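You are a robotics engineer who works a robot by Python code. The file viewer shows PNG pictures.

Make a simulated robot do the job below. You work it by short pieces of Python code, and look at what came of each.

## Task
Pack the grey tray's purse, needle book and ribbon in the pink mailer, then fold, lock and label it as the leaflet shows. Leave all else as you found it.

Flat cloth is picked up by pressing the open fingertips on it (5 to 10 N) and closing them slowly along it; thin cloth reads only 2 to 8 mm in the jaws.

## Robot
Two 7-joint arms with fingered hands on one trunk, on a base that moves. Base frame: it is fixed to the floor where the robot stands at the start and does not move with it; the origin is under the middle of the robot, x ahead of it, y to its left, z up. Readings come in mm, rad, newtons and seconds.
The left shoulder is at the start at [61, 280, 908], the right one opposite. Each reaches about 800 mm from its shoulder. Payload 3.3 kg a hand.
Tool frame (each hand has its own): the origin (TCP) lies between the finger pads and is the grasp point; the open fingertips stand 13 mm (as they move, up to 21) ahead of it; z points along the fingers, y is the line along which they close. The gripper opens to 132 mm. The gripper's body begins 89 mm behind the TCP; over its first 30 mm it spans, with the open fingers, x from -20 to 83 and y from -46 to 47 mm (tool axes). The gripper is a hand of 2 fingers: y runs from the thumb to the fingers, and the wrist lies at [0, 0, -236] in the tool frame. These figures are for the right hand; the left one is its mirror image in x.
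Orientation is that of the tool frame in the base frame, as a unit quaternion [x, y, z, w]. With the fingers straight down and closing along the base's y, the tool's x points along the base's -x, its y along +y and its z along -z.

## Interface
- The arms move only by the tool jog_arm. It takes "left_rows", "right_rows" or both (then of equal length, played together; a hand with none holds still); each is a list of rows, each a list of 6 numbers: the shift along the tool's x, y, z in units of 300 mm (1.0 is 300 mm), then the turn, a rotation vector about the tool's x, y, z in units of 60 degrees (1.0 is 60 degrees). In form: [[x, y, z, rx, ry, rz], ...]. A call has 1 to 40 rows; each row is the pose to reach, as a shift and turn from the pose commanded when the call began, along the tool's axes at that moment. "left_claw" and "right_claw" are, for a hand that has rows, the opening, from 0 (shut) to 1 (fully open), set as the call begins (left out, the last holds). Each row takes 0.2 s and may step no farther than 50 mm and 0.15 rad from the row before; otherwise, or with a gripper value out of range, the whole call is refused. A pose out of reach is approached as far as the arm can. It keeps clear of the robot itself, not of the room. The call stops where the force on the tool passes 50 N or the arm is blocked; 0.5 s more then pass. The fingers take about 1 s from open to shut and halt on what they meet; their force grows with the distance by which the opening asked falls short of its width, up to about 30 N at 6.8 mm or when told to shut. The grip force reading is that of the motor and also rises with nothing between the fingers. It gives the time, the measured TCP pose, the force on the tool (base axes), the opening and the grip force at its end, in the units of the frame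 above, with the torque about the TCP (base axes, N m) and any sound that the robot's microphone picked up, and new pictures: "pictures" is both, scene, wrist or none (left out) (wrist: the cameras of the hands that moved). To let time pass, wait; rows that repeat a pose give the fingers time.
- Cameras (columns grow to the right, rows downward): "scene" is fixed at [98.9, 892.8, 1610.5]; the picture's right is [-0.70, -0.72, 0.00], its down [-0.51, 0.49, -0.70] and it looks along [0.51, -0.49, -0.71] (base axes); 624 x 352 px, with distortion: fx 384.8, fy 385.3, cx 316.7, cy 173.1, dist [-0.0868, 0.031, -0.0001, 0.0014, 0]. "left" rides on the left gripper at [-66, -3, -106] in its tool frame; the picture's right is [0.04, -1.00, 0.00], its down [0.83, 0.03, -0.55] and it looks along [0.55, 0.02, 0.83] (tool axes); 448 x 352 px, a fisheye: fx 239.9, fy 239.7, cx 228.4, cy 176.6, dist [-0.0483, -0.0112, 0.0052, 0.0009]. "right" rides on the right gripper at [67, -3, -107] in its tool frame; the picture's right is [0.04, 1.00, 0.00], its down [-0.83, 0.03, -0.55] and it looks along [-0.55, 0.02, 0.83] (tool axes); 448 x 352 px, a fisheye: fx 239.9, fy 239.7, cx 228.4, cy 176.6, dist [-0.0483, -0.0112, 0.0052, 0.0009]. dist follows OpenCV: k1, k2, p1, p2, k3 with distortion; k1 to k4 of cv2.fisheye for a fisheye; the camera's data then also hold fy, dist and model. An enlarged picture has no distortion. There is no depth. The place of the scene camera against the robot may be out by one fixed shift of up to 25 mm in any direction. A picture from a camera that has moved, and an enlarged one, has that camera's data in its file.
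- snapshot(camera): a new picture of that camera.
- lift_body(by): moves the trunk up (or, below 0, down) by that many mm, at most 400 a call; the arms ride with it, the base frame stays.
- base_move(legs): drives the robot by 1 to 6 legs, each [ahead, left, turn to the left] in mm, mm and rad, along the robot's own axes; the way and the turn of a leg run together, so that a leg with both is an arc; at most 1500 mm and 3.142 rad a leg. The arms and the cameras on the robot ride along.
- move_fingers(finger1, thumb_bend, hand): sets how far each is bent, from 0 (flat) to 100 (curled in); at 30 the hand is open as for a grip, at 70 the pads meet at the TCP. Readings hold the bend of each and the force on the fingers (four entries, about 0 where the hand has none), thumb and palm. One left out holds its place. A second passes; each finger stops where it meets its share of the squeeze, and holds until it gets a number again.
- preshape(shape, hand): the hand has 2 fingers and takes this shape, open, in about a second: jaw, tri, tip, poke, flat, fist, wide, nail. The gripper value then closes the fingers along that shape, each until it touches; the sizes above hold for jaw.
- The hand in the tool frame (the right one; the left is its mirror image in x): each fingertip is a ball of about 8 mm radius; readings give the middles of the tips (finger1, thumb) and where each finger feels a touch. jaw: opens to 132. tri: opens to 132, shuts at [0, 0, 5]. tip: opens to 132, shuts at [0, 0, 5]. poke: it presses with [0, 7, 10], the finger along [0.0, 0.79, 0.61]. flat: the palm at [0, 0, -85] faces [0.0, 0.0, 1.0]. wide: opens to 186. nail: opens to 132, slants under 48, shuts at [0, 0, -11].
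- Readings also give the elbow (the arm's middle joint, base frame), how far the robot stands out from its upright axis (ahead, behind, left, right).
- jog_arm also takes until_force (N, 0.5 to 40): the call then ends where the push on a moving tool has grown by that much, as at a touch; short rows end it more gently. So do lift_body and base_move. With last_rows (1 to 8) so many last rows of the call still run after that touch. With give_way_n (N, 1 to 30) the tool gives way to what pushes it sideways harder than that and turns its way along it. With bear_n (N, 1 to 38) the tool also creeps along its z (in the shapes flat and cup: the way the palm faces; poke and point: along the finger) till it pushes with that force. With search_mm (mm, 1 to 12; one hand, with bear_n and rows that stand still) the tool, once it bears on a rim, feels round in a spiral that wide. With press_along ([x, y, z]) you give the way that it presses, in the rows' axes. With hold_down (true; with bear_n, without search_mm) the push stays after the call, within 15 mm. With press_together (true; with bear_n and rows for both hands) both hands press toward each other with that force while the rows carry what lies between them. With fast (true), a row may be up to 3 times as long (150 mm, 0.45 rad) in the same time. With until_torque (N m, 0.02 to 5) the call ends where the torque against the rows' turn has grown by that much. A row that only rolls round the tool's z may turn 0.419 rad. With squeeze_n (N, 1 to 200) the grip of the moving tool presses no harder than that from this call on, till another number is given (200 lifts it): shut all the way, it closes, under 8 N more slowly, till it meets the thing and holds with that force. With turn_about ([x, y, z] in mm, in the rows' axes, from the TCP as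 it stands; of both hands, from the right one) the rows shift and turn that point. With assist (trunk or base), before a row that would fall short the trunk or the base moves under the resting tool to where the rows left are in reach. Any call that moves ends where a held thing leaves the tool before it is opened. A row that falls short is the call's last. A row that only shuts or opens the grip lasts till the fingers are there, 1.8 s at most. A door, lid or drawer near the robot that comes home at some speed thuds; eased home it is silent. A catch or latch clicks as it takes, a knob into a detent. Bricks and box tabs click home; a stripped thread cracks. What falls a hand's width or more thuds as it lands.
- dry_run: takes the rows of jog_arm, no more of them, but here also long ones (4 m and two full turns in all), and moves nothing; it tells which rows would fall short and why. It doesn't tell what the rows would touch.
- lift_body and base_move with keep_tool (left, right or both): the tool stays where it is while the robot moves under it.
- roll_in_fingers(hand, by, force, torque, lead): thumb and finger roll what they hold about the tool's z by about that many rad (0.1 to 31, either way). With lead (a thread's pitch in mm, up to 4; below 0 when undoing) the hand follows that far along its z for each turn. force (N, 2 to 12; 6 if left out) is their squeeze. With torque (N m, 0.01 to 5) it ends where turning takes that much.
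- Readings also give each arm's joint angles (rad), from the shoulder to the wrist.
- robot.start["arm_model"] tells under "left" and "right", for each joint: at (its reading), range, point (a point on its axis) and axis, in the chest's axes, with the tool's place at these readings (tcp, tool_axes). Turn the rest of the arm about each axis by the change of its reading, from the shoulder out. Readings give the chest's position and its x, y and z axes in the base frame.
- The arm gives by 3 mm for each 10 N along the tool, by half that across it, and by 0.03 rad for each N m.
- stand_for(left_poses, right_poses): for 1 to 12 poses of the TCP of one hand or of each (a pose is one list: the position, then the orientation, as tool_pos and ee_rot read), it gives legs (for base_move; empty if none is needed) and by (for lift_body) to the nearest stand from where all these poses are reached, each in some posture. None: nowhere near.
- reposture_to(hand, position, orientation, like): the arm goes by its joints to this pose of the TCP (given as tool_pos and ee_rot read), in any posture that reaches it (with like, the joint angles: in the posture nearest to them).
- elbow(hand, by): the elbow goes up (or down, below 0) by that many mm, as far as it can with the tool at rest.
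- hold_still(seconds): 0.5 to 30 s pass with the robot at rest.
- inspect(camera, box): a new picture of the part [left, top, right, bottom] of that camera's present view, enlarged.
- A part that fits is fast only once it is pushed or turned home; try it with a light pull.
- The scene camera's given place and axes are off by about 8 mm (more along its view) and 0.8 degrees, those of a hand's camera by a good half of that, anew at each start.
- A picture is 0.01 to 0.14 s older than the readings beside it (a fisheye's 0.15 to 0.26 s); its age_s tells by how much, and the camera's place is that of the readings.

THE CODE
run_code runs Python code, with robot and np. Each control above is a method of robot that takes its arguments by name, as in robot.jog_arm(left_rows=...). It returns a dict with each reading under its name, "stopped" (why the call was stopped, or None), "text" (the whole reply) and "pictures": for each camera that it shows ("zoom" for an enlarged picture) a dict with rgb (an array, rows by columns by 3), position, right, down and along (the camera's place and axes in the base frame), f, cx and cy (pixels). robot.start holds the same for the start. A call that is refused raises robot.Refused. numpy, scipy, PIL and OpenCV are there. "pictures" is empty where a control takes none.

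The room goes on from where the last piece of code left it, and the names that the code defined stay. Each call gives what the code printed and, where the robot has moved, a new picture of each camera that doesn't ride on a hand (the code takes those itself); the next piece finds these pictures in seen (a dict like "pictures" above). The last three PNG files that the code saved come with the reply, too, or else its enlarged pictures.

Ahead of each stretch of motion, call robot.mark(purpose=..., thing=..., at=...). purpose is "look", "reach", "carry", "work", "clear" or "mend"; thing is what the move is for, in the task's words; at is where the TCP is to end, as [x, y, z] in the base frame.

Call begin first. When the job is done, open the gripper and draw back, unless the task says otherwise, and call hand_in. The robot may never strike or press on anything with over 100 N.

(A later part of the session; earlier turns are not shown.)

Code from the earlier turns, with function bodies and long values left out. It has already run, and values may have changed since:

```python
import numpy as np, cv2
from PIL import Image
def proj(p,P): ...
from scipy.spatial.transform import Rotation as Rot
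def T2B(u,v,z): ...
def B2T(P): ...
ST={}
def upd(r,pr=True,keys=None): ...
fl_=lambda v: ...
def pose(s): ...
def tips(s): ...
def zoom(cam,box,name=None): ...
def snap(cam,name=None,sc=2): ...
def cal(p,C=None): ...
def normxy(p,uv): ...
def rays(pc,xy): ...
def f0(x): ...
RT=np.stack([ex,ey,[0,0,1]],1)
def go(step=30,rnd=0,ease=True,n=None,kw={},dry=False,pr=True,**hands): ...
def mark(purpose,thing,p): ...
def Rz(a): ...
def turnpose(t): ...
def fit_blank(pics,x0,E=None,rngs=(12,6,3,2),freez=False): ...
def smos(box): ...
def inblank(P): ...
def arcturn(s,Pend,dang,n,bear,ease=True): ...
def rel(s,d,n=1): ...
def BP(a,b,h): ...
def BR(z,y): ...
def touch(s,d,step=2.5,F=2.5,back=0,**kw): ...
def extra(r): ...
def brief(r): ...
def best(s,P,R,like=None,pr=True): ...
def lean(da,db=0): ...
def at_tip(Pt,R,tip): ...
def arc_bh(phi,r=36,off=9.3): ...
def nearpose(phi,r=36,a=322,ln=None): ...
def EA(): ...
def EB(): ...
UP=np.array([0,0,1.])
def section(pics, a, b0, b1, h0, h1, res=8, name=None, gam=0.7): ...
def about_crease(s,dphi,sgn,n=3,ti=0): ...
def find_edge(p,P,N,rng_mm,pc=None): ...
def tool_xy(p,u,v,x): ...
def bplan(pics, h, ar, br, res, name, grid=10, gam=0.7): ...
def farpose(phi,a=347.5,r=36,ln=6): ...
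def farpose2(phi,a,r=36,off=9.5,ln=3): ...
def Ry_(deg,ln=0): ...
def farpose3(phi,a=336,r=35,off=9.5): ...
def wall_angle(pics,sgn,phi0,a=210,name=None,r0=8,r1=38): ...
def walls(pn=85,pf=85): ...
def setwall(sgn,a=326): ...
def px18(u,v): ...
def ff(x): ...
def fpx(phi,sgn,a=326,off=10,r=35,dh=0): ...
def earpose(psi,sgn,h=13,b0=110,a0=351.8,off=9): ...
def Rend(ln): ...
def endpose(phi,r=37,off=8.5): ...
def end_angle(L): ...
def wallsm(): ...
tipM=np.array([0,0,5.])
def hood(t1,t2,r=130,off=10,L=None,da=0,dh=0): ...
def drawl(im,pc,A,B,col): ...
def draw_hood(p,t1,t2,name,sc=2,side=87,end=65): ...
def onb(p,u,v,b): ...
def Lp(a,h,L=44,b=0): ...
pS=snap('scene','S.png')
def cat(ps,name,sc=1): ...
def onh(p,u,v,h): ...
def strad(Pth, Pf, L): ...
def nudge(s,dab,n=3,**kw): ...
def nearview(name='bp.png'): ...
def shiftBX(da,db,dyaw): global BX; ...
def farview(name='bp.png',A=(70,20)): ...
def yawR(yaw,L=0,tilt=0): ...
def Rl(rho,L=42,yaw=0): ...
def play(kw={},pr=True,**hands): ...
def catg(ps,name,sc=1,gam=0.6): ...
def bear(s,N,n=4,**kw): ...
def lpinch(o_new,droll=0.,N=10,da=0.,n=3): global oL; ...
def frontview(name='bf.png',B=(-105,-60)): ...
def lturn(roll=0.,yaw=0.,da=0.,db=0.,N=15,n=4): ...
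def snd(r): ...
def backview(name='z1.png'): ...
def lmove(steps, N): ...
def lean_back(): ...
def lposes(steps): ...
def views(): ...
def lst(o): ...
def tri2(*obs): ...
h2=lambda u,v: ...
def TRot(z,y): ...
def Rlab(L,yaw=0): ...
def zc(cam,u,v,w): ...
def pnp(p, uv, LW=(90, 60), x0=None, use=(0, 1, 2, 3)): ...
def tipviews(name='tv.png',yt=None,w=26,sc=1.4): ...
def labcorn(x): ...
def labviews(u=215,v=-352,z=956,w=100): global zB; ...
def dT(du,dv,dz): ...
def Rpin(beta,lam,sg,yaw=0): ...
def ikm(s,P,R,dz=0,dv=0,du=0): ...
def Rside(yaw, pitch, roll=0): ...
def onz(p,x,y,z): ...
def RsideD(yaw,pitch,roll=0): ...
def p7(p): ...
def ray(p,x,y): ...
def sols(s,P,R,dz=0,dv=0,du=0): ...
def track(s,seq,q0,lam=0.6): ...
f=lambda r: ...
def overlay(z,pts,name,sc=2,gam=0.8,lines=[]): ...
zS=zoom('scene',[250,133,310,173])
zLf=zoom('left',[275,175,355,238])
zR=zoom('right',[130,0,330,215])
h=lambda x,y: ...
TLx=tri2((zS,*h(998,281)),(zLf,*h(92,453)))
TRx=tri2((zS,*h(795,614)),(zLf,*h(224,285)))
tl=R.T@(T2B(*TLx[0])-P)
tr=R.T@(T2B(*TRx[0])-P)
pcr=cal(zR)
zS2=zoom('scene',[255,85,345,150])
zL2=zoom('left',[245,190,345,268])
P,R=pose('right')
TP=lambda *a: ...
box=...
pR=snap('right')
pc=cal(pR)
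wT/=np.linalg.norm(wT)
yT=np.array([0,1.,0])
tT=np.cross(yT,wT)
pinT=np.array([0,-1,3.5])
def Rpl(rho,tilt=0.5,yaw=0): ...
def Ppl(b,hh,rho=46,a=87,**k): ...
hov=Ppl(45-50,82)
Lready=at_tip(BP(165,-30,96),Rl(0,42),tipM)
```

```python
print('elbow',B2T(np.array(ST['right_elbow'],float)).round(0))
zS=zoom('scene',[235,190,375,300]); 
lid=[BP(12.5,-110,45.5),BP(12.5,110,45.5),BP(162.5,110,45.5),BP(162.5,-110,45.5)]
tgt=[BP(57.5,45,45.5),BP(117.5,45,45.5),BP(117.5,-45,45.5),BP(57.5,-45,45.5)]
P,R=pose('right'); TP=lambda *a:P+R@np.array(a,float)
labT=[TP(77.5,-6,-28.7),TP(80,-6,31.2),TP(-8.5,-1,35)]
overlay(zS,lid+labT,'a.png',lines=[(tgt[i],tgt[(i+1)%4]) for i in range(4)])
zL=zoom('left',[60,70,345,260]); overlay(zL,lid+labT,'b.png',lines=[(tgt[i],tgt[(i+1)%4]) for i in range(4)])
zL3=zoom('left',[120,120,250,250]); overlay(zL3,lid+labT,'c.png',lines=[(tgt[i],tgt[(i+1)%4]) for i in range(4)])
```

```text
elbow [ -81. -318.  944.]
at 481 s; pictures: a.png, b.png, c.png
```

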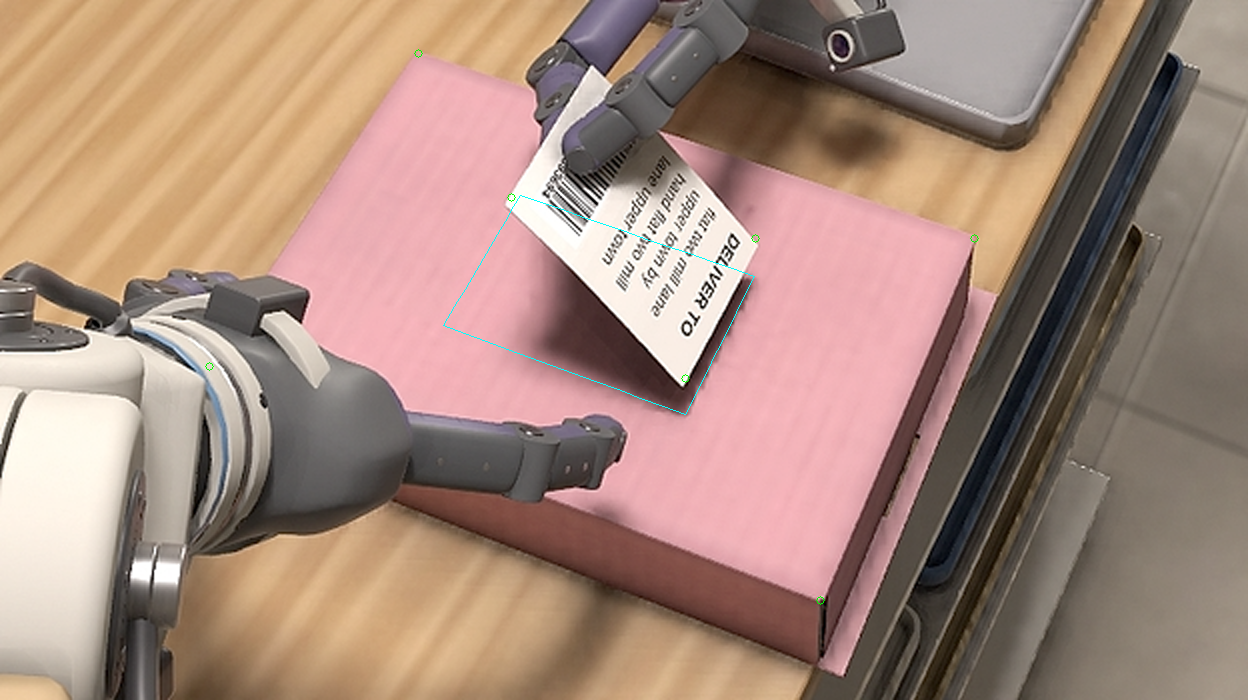

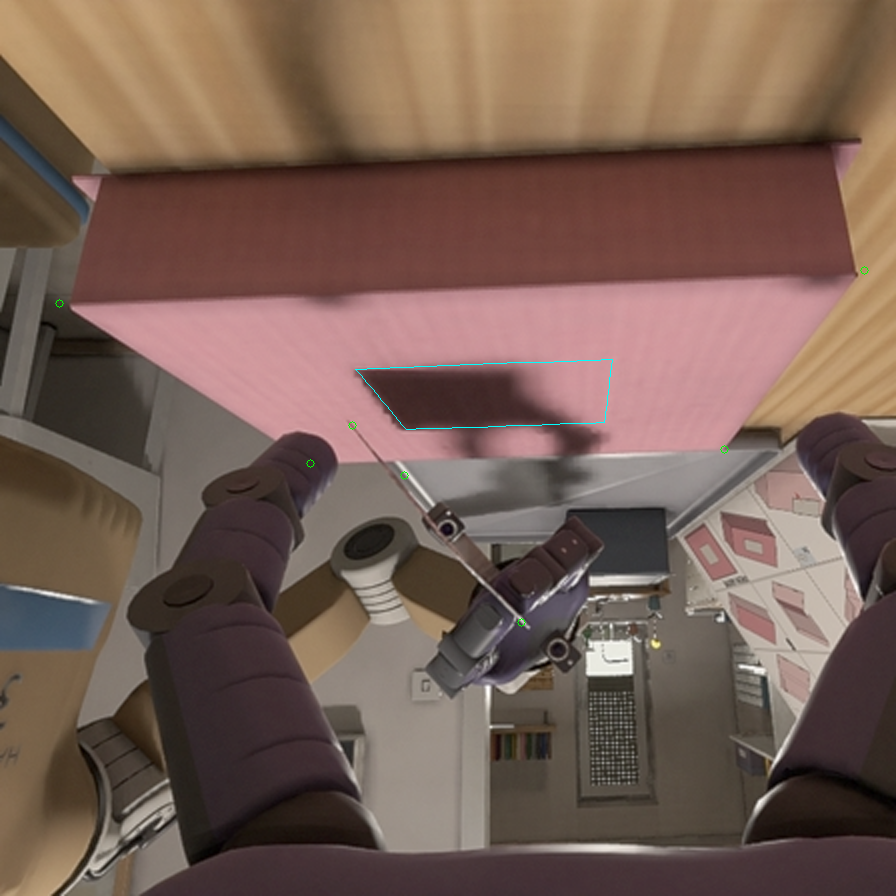

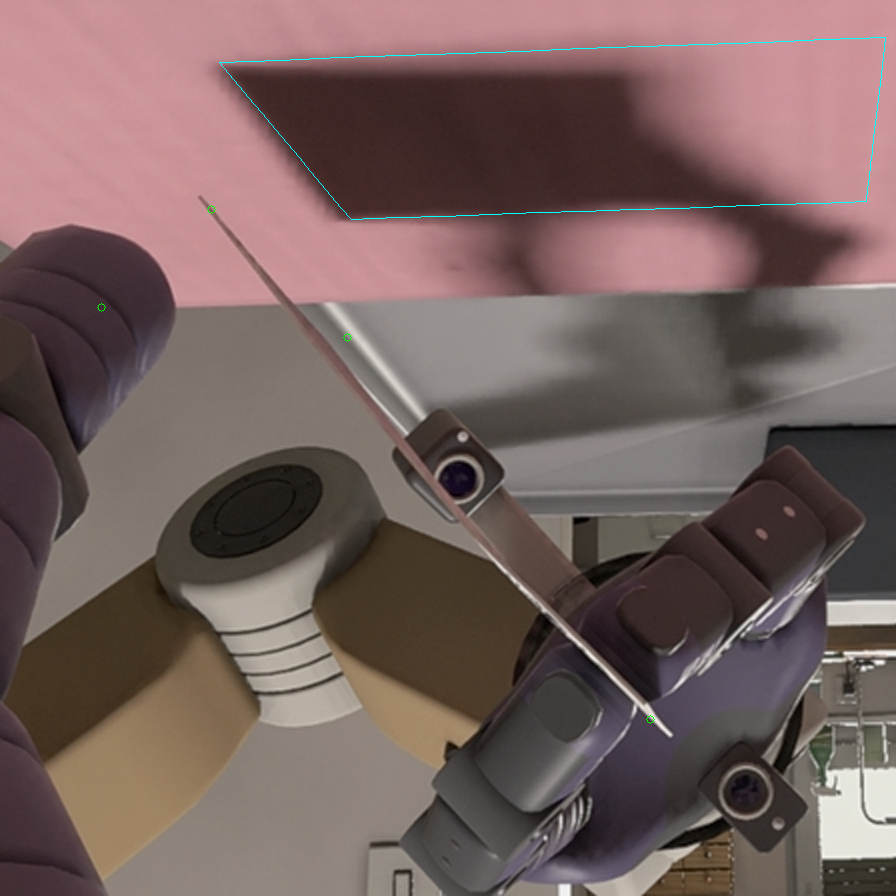

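```python
end=Ppl(-18,48,a=88.5)
mark('carry','label',end)
r=upd(robot.elbow(hand='right',by=80)); print('elbow',B2T(np.array(ST['right_elbow'],float)).round(0))
r=play(right=[Ppl(-6,76,a=88),Ppl(-6,67,a=88.5),Ppl(-6.5,61,a=88.5),Ppl(-11,56,a=88.5),Ppl(-15,51.5,a=88.5),end],kw=dict(until_force=3))
print('elbow',B2T(np.array(ST['right_elbow'],float)).round(0))
def lviews():
    global zS,zL3
    zS=zoom('scene',[265,200,345,265]); overlay(zS,[],'a.png',lines=[(tgt[i],tgt[(i+1)%4]) for i in range(4)])
    pc=cal(snap('left')); c=proj(pc,BP(87,5,60)[None])[0]
    zL3=zoom('left',[max(0,c[0]-75),max(0,c[1]-65),c[0]+75,c[1]+65]); overlay(zL3,[],'c.png',lines=[(tgt[i],tgt[(i+1)%4]) for i in range(4)])
lviews()
```

```text
t 481.9 stopped: None
  left T [100.6 182.  981.7] F [-0.3 -0.5  0.7] open 114.2 ff 0.0 0.0 q [ 1.79  0.86 -1.48  1.94 -1.    0.41 -0.19]
  right T [  82.3   97.  1010.9] F [-0.6  0.5 -0.2] open 0.0 ff 17.0 17.1 q [ 1.11  0.61 -1.31  1.79 -0.24  0.46  0.32]
elbow [ -58. -367. 1020.]
t 483.9 stopped: None
  left T [100.4 182.  981.4] F [0.3 0.1 0.4] open 114.2 ff 0.0 0.0 q [ 1.79  0.86 -1.48  1.94 -1.    0.41 -0.19]
  right T [ 91.3  98.9 974.2] F [-0.4 -0.3 -0.5] open 0.0 ff 17.2 17.0 q [ 1.07  0.58 -1.33  1.68 -0.24  0.53  0.25]
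  >> right_touch: [[0.1, -1.0, 4.1], [0.1, -1.7, 3.7]]
tips R [array([ 90.32, -12.08,  95.46]), array([ 88.61, -20.12,  87.68])] L [array([164.83,  37.27,  95.79]), array([164.89, -94.83,  96.22])]
elbow [ -55. -359. 1009.]
at 484 s; pictures: scene, a.png, c.png
```

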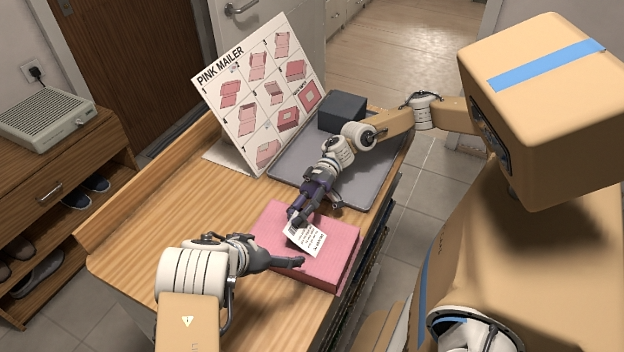

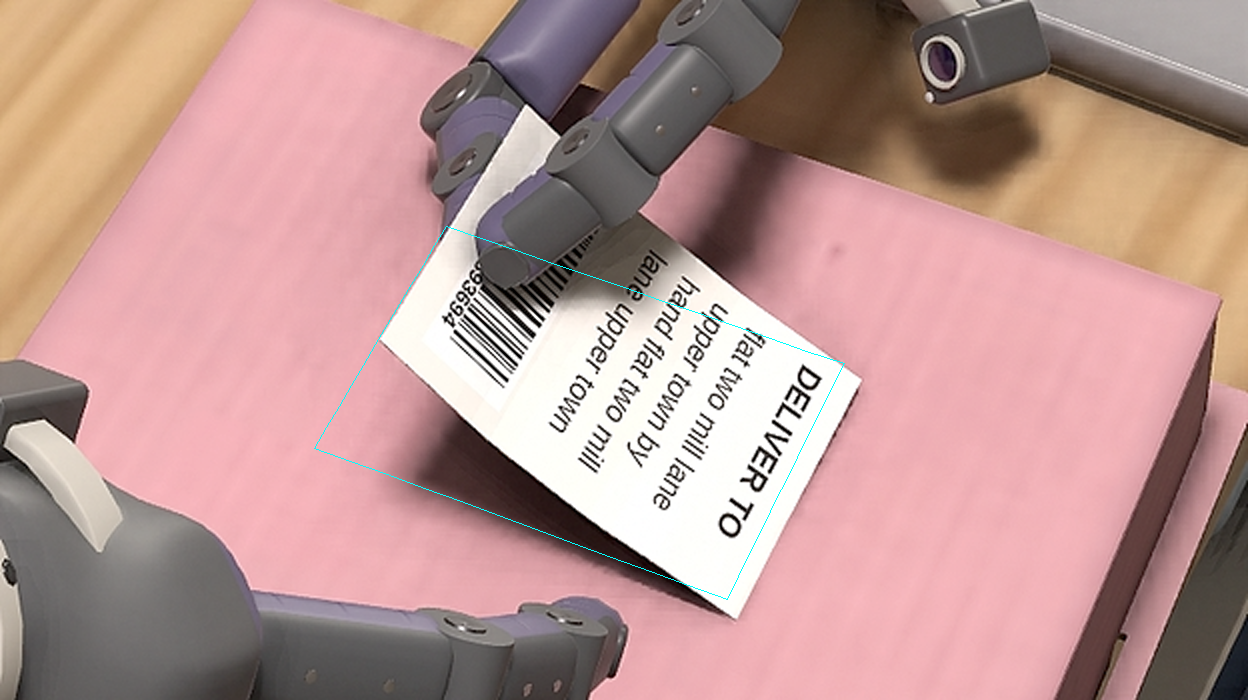

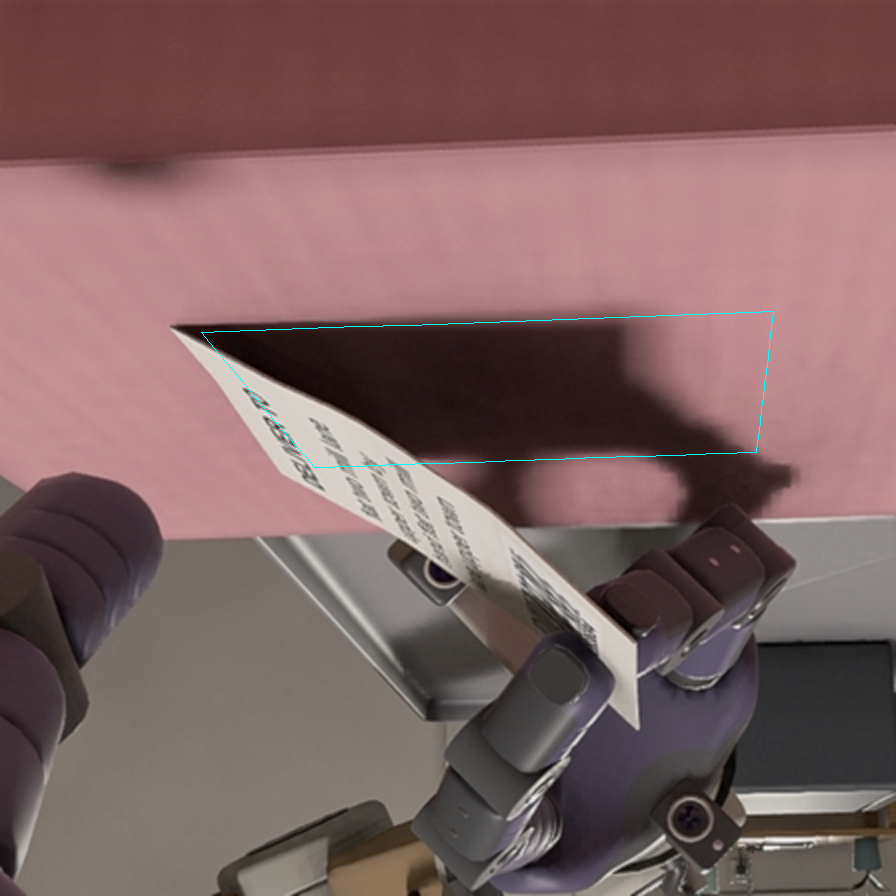

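```python
print(onh(zS,*h(737,619),45.5),onh(zS,*h(862,381),46.5),onh(zL3,*h(171,326),45.5),onh(zL3,*h(281,470),46.5))
bc=38.5-66.05-1.2   # readings put the hand 1.2 mm toward the robot
L1=at_tip(BP(100,bc,80),Rl(0,42),tipM); L2=at_tip(BP(88,bc,66),Rl(0,42),tipM)
mark('reach','label',L2)
r=go(left=[L1,L2],right=[Ppl(-18,48,a=86.5)],step=20,rnd=8,kw=dict(until_force=3))
print([inblank(t) for t in tips('right')],[inblank(t) for t in tips('left')])
lviews()
```

```text
[120.87  48.63  45.5 ] [60.71 50.31 46.5 ] [119.91  48.75  45.5 ] [59.11 51.14 46.5 ]
t 487.8 stopped: None
  left T [105.5 106.  951.8] F [ 0.5 -0.7 -0.2] open 114.2 ff 0.0 0.0 q [ 1.73  0.64 -1.52  1.89 -0.92  0.25 -0.1 ]
  right T [ 94.1  94.9 976.8] F [0.2 0.3 0.2] open 0.0 ff 17.0 17.0 q [ 1.08  0.58 -1.33  1.68 -0.24  0.54  0.25]
  >> right_touch: [[-0.1, -1.2, 3.3], [-0.4, -0.9, 4.3]]
[array([ 86.08, -14.61,  98.06]), array([ 84.4 , -22.71,  90.34])] [array([88.69, 36.72, 66.19]), array([ 88.75, -95.38,  66.62])]
at 488 s; pictures: scene, a.png, c.png
```

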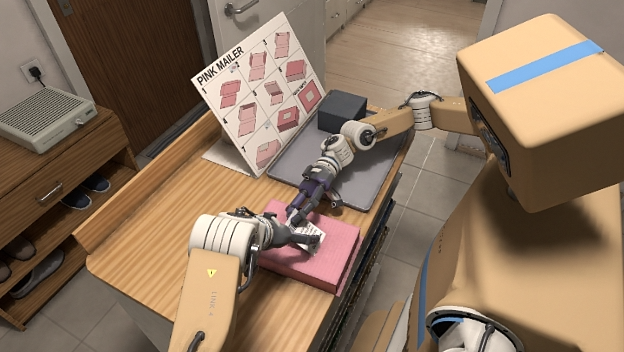

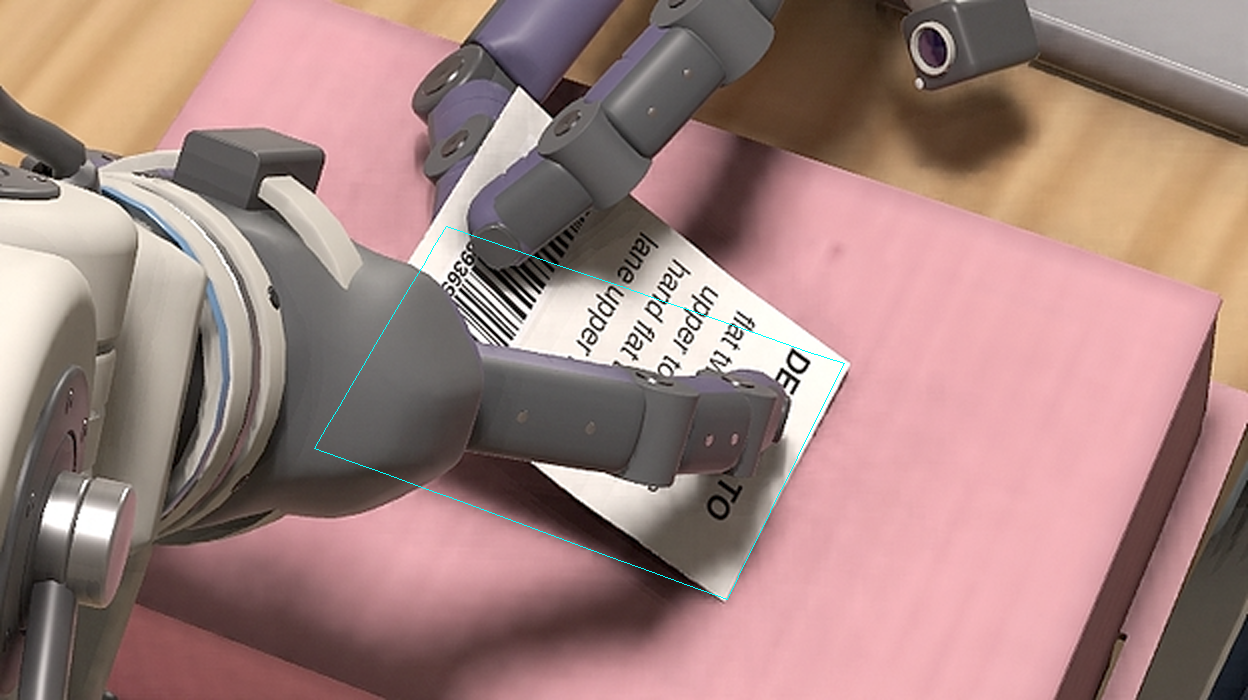

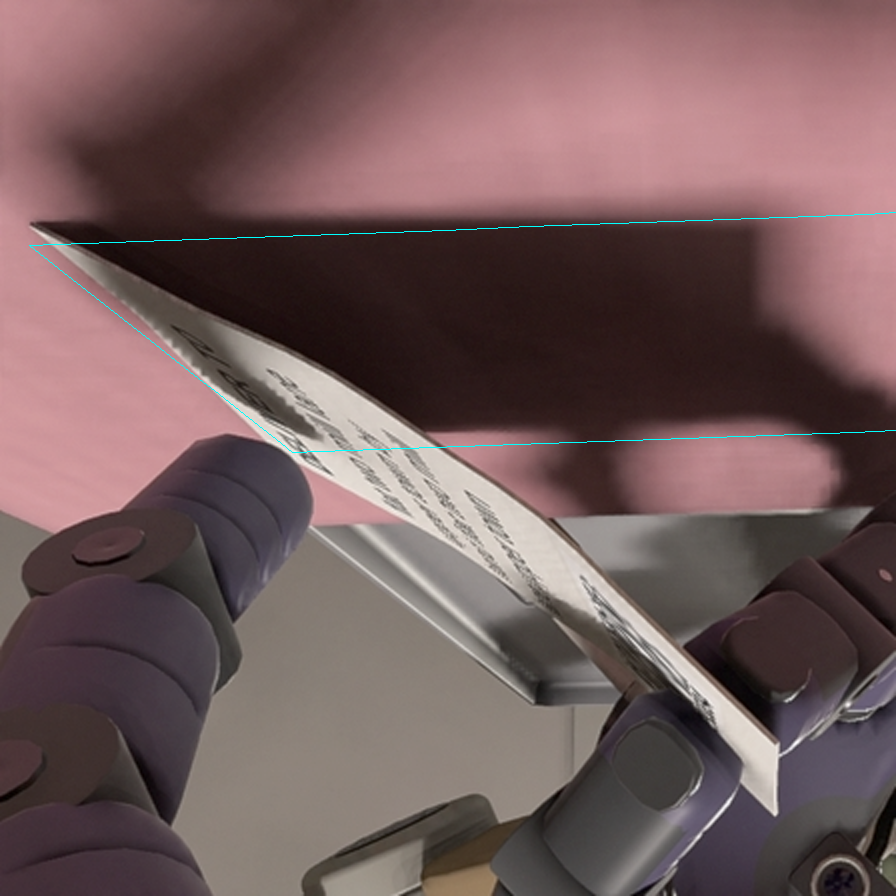

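```python
def rowsb(s,ds):
    P,R=pose(s); return [fl_(np.r_[R.T@(EA()*a+EB()*b+UP*z)/300,0,0,0]) for a,b,z in ds]
mark('work','label',pose('left')[0]-UP*13)
Ld=[(0,0,-4),(0,0.3,-7),(0,0.6,-9),(0,1,-11),(0,1,-12.5),(0,1,-14),(0,1,-15.5),(0,1,-17)]
Rd=[(0,0,0),(0,1,-0.5),(0,3,-1.2),(0,5.5,-2),(0,7,-2),(0,7,-2),(0,7,-2),(0,7,-2)]
r=upd(robot.jog_arm(left_rows=rowsb('left',Ld),right_rows=rowsb('right',Rd),until_force=5)); extra(r)
print([inblank(t) for t in tips('right')],[inblank(t) for t in tips('left')],ST['left_finger forces'])
lviews()
```

```text
t 489.8 stopped: stopped in row 7 (left hand): the force on the tool changed by as much as was asked; the commanded pose now lies on the row's line, as far along as the tool got
  left T [105.1 105.5 940.8] F [-0.3 -0.3  2.3] open 116.2 ff 1.6 0.7 q [ 1.69  0.64 -1.54  1.89 -0.9   0.22 -0.12]
  right T [ 88.   92.8 973.8] F [ 0.   0.4 -0.1] open 0.0 ff 17.1 17.1 q [ 1.06  0.59 -1.34  1.7  -0.22  0.53  0.24]
  >> left_touch: [[-5.9, 71.6, 13.5], [-5.1, -72.4, 12.3]]
  >> right_touch: [[-0.7, -0.7, 4.0], [-0.1, -1.0, 4.0]]
[array([84.39, -8.35, 95.06]), array([ 82.71, -16.45,  87.34])] [array([87.77, 37.15, 55.72]), array([ 88.69, -94.95,  55.12])] [1.6, 0.0, 0.1, 0.0, 0.7, 0.0]
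at 490 s; pictures: scene, a.png, c.png
```

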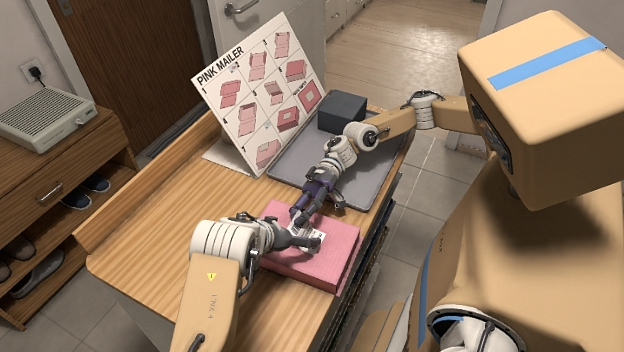

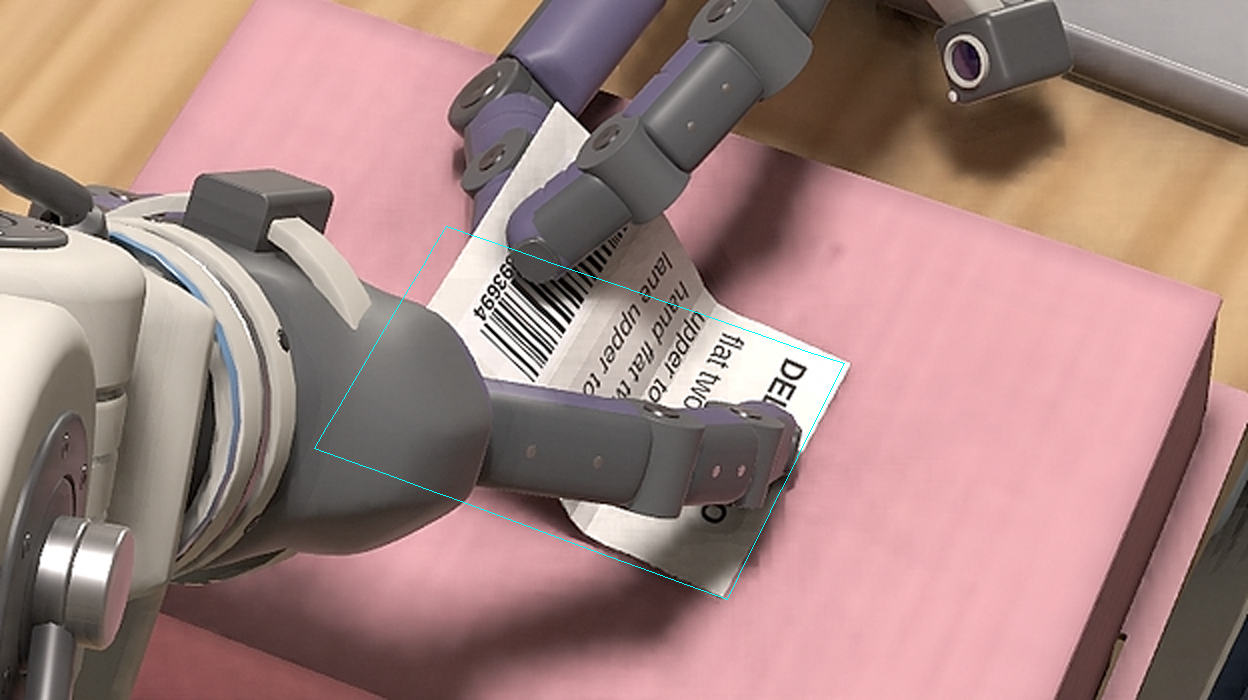

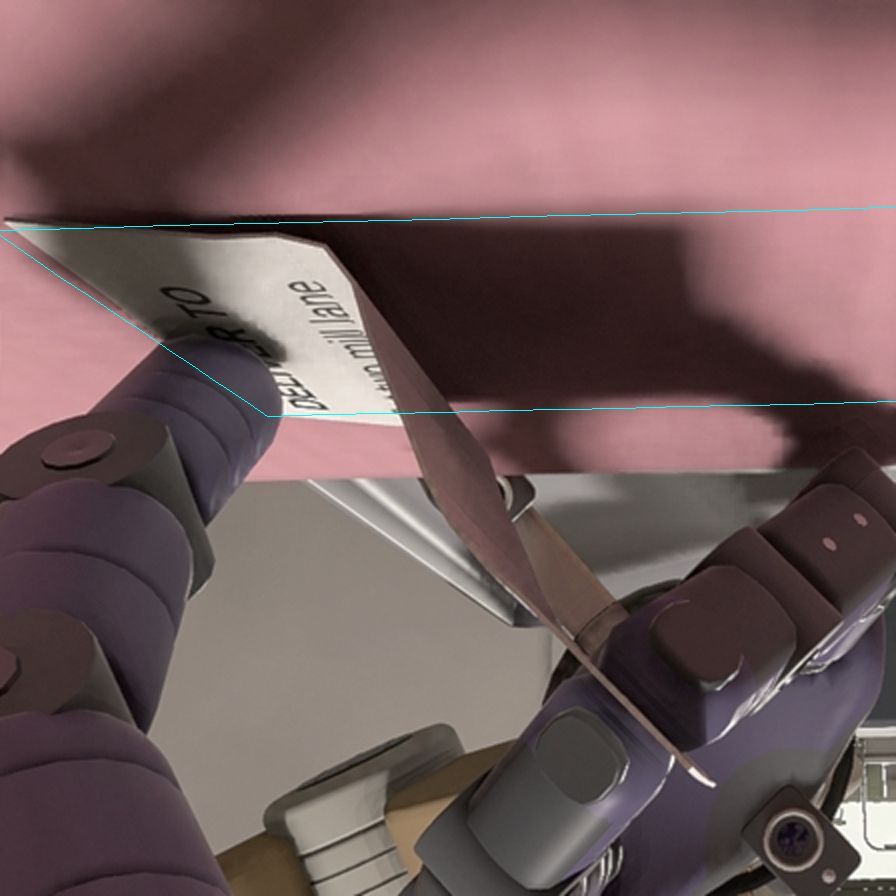

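```python
mark('work','label',pose('left')[0])
r=bear('left',6,n=3); print(ST['left_finger forces'],ST['left_touch'])
Rd=[(0,0,0.7),(0,-3,4),(0,-8,10),(0,-14,17),(0,-19,23),(0,-22,26)]
mark('clear','label',pose('right')[0]-EB()*22+UP*26)
r=upd(robot.jog_arm(right_rows=rowsb('right',Rd),right_claw=9/186,until_force=4)); extra(r)
print([inblank(t) for t in tips('right')],[inblank(t) for t in tips('left')],ST['left_finger forces'])
lviews()
```

```text
t 490.7 stopped: None
  left T [104.7 105.5 940.5] F [-0.3 -0.8  5.6] open 114.2 ff 3.2 2.1 q [ 1.69  0.64 -1.54  1.89 -0.89  0.22 -0.12]
  right T [ 87.8  92.6 973.8] F [0.3 0.8 1.1] open 0.0 ff 17.2 17.1 q [ 1.06  0.59 -1.35  1.7  -0.22  0.53  0.24]
  >> left_mean force: [-0.43, -0.82, 4.22]
  >> left_still pressing with: 6
  >> left_touch: [[-5.3, 71.5, 12.3], [-4.8, -71.8, 12.5]]
  >> right_mean force: [0.06, 0.34, -0.29]
  >> right_touch: [[0.3, -1.0, 3.6], [0.4, -0.8, 3.6]]
tips R [array([84.24, -8.18, 95.06]), array([ 82.57, -16.28,  87.34])] L [array([87.87, 37.55, 55.38]), array([ 88.68, -94.54,  54.89])]
[3.2, 0.0, 0.0, 0.1, 2.1, 0.0] [[-5.3, 71.5, 12.3], [-4.8, -71.8, 12.5]]
t 493.4 stopped: None
  left T [105.  105.8 940.5] F [-0.9 -0.2  5. ] open 113.1 ff 1.2 4.4 q [ 1.69  0.64 -1.54  1.89 -0.89  0.21 -0.12]
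  right T [108.8  94.3 999.3] F [ 1.1  1.1 -0.5] open 7.5 ff 0.0 0.9 q [ 1.13  0.56 -1.31  1.64 -0.26  0.56  0.29]
  >> left_still pressing with: 6
  >> left_touch: [[-4.5, 69.5, 12.8], [-5.7, -72.1, 13.1]]
  >> right_touch: [-, [0.5, -5.5, 4.6]]
[array([ 84.88, -25.96, 124.54]), array([ 83.46, -41.42, 109.17])] [array([88.71, 34.93, 55.84]), array([ 88.93, -94.87,  55.3 ])] [1.2, 0.1, 0.0, 0.1, 4.4, 0.0]
at 493 s; pictures: scene, a.png, c.png
```

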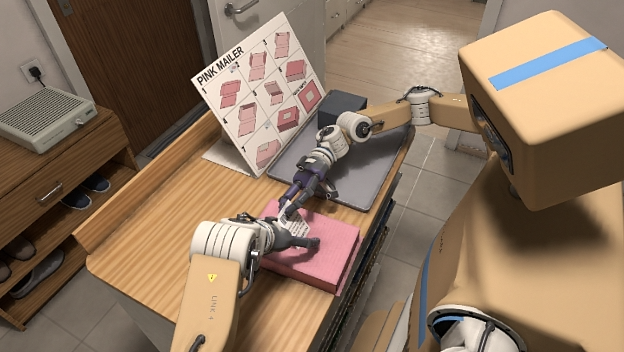

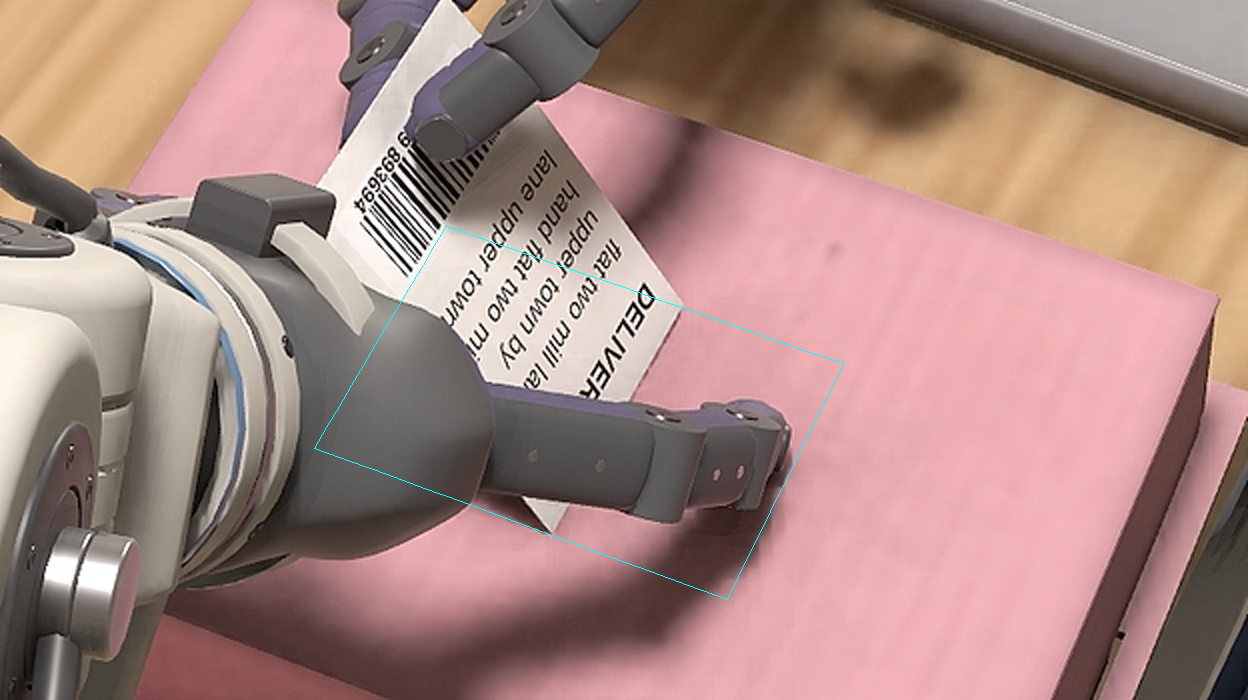

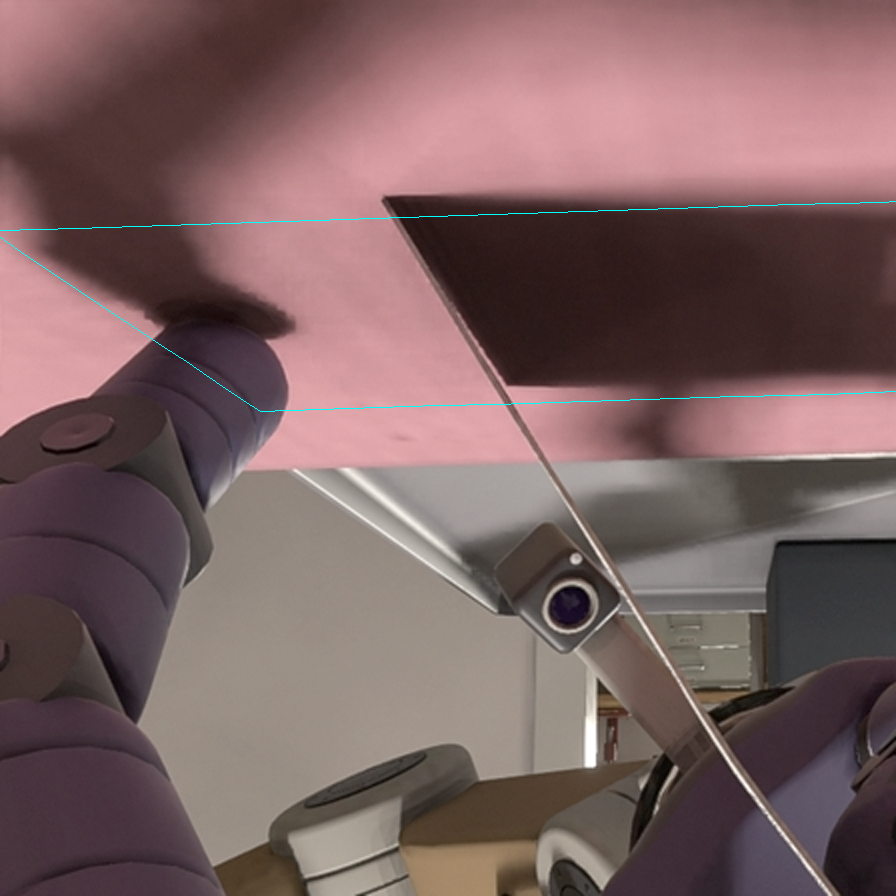

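```python
s=snap('right','r0.png')
z1=zoom('right',[185,110,285,215]); Image.fromarray(cv2.resize((255*(z1['rgb']/255.)**0.7).astype('uint8'),None,fx=2,fy=2,interpolation=cv2.INTER_CUBIC)).save('a.png')
pc=cal(snap('left')); c=proj(pc,pose('right')[0][None])[0]; print(c)
z2=zoom('left',[c[0]-110,c[1]-150,c[0]+70,min(351,c[1]+40)]); Image.fromarray(cv2.resize((255*(z2['rgb']/255.)**0.7).astype('uint8'),None,fx=2,fy=2,interpolation=cv2.INTER_CUBIC)).save('b.png')
print(onh(zS,*h(552,534),45.5),onh(zS,*h(684,305),45.5),onh(zL3,*h(384,198),45.5))
```

```text
[241.9 271.1]
[117.33   7.54  45.5 ] [56.75  9.21 45.5 ] [121.46   7.29  45.5 ]
at 493 s; pictures: r0.png, a.png, b.png
```

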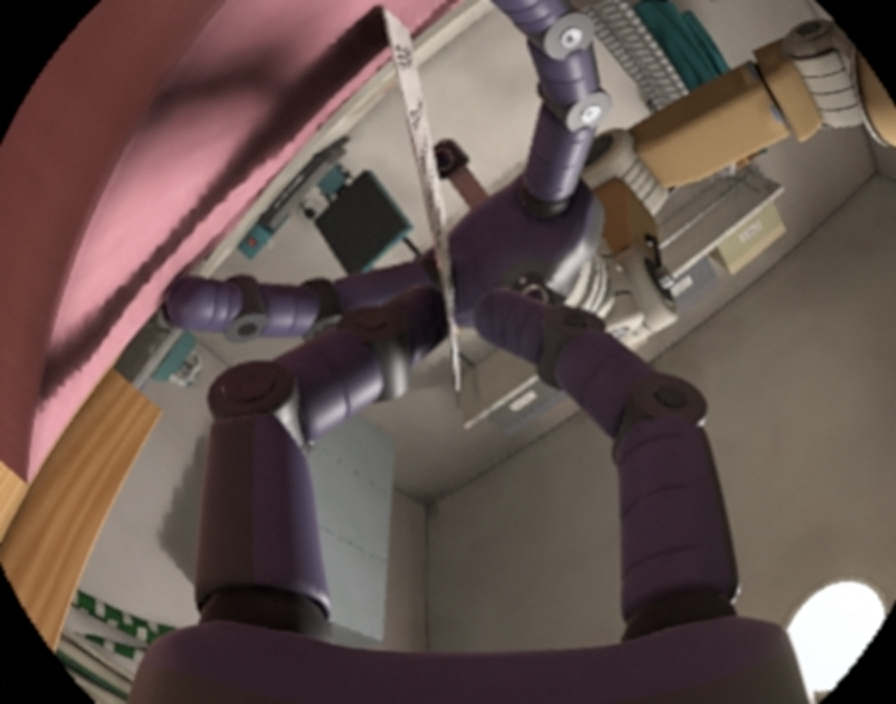

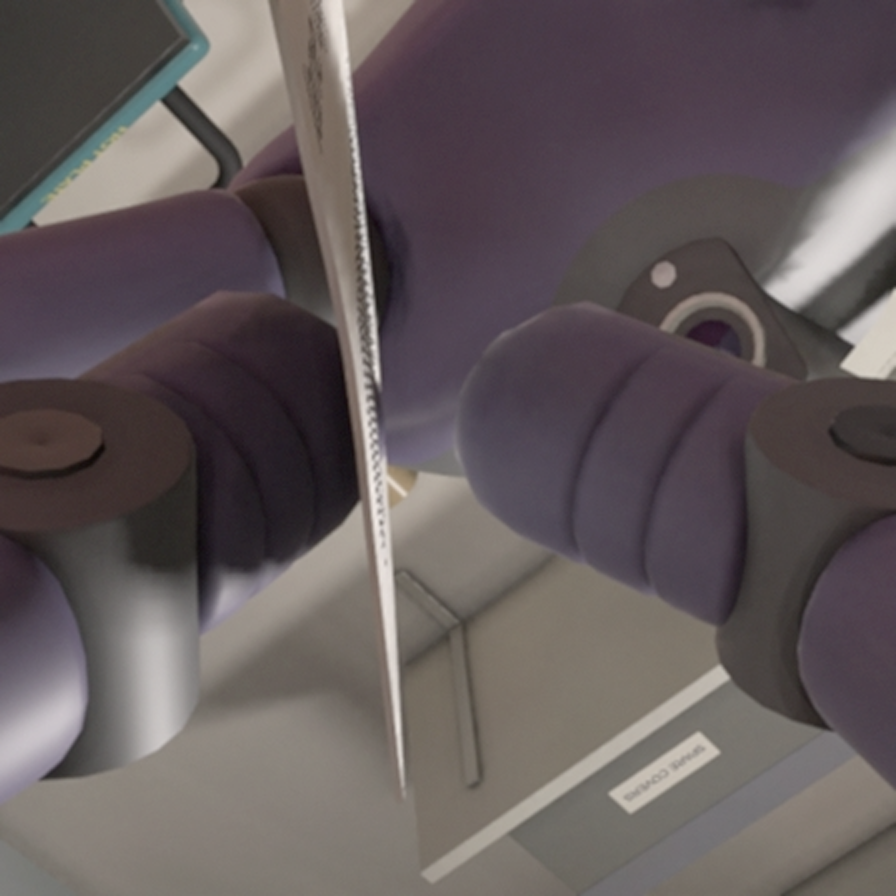

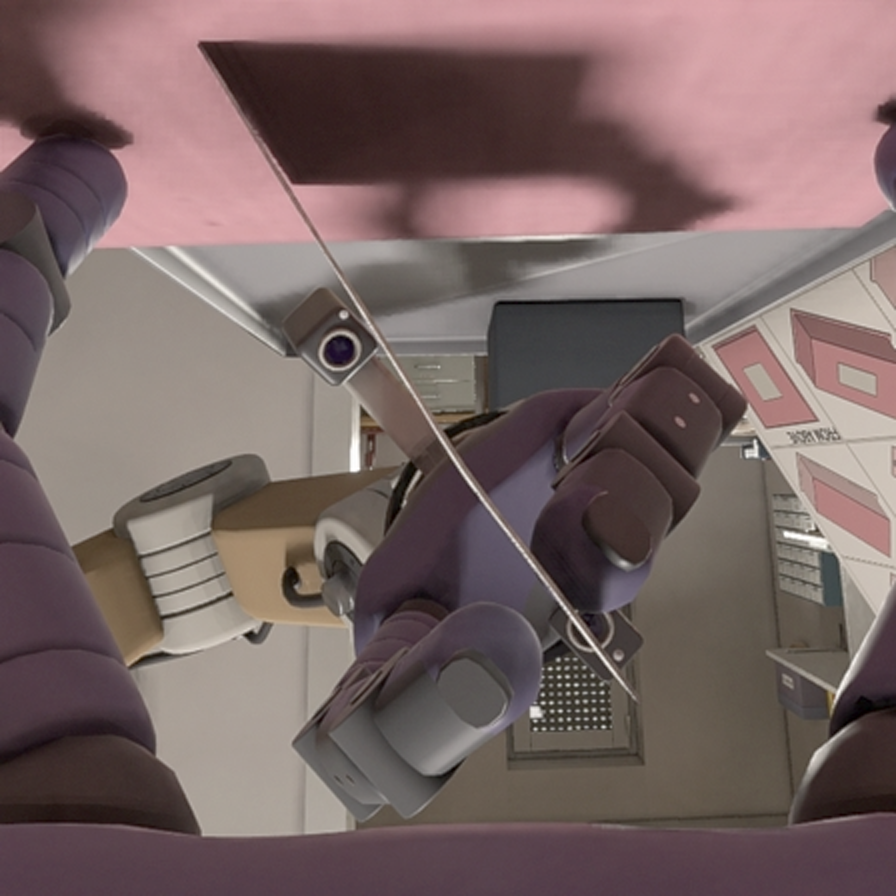

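```python
def Rlt(tilt):  # near (robot-side) finger lower by tilt degrees
    R=Rl(0,42); ax=EA(); M=Rot.from_rotvec(ax*np.radians(tilt)).as_matrix()
    if (M@EB())[2]>0: M=M.T
    return M@R
def Lnear(a,b,hh,tilt=1.5,yt=66.0):
    R=Rlt(tilt); sg=np.sign(R[:,1]@EB()); return at_tip(BP(a,b,hh),R,np.array([0,sg*yt,5.]))
Lh=Lnear(88,27,84)
mark('mend','label',Ppl(-18,48,a=85.5,yaw=1.2))
r=go(left=[(pose('left')[0]+UP*10,pose('left')[1]),Lh],right=[pose('right')],step=15,n=5,rnd=4,kw=dict(right_claw=0.0,squeeze_n=8))
print(ST['right_opening'],ST['right_finger forces'])
r=play(right=[Ppl(b,hh,a=85.5,yaw=1.2) for b,hh in [(-31,73),(-23,73),(-13,71),(-8,67),(-8,62),(-12,56.5),(-16,51.5),(-19,48)]],kw=dict(until_force=3))
lviews()
```

```text
t 494.8 stopped: None
  left T [114.7 107.1 969.8] F [0.6 0.1 0.4] open 115.1 ff 0.0 0.0 q [ 1.75  0.62 -1.51  1.84 -0.94  0.28 -0.12]
  right T [108.8  94.3 999.2] F [-0.6 -0.8  0.8] open 1.4 ff 5.4 4.3 q [ 1.13  0.56 -1.31  1.64 -0.26  0.56  0.29]
  >> right_touch: [[0.1, -2.6, 5.0], [-0.5, -3.4, 4.7]]
1.4 [5.4, 0.0, 0.0, 0.0, 4.3, 0.0]
t 497.6 stopped: None
  left T [114.6 107.  969.6] F [-0.1  0.9  0.3] open 115.1 ff 0.1 0.1 q [ 1.75  0.62 -1.51  1.84 -0.94  0.27 -0.12]
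  right T [ 94.   95.8 975.3] F [-0.3  0.6  0.5] open 1.4 ff 5.4 4.3 q [ 1.08  0.56 -1.33  1.64 -0.25  0.57  0.23]
  >> right_touch: [[-0.2, -2.9, 4.3], [-0.2, -2.7, 4.2]]
tips R [array([ 84.54, -14.86,  95.17]), array([ 86.41, -24.09,  86.61])] L [array([88.6 , 25.85, 82.71]), array([  89.01, -104.02,   85.9 ])]
at 498 s; pictures: scene, a.png, c.png
```

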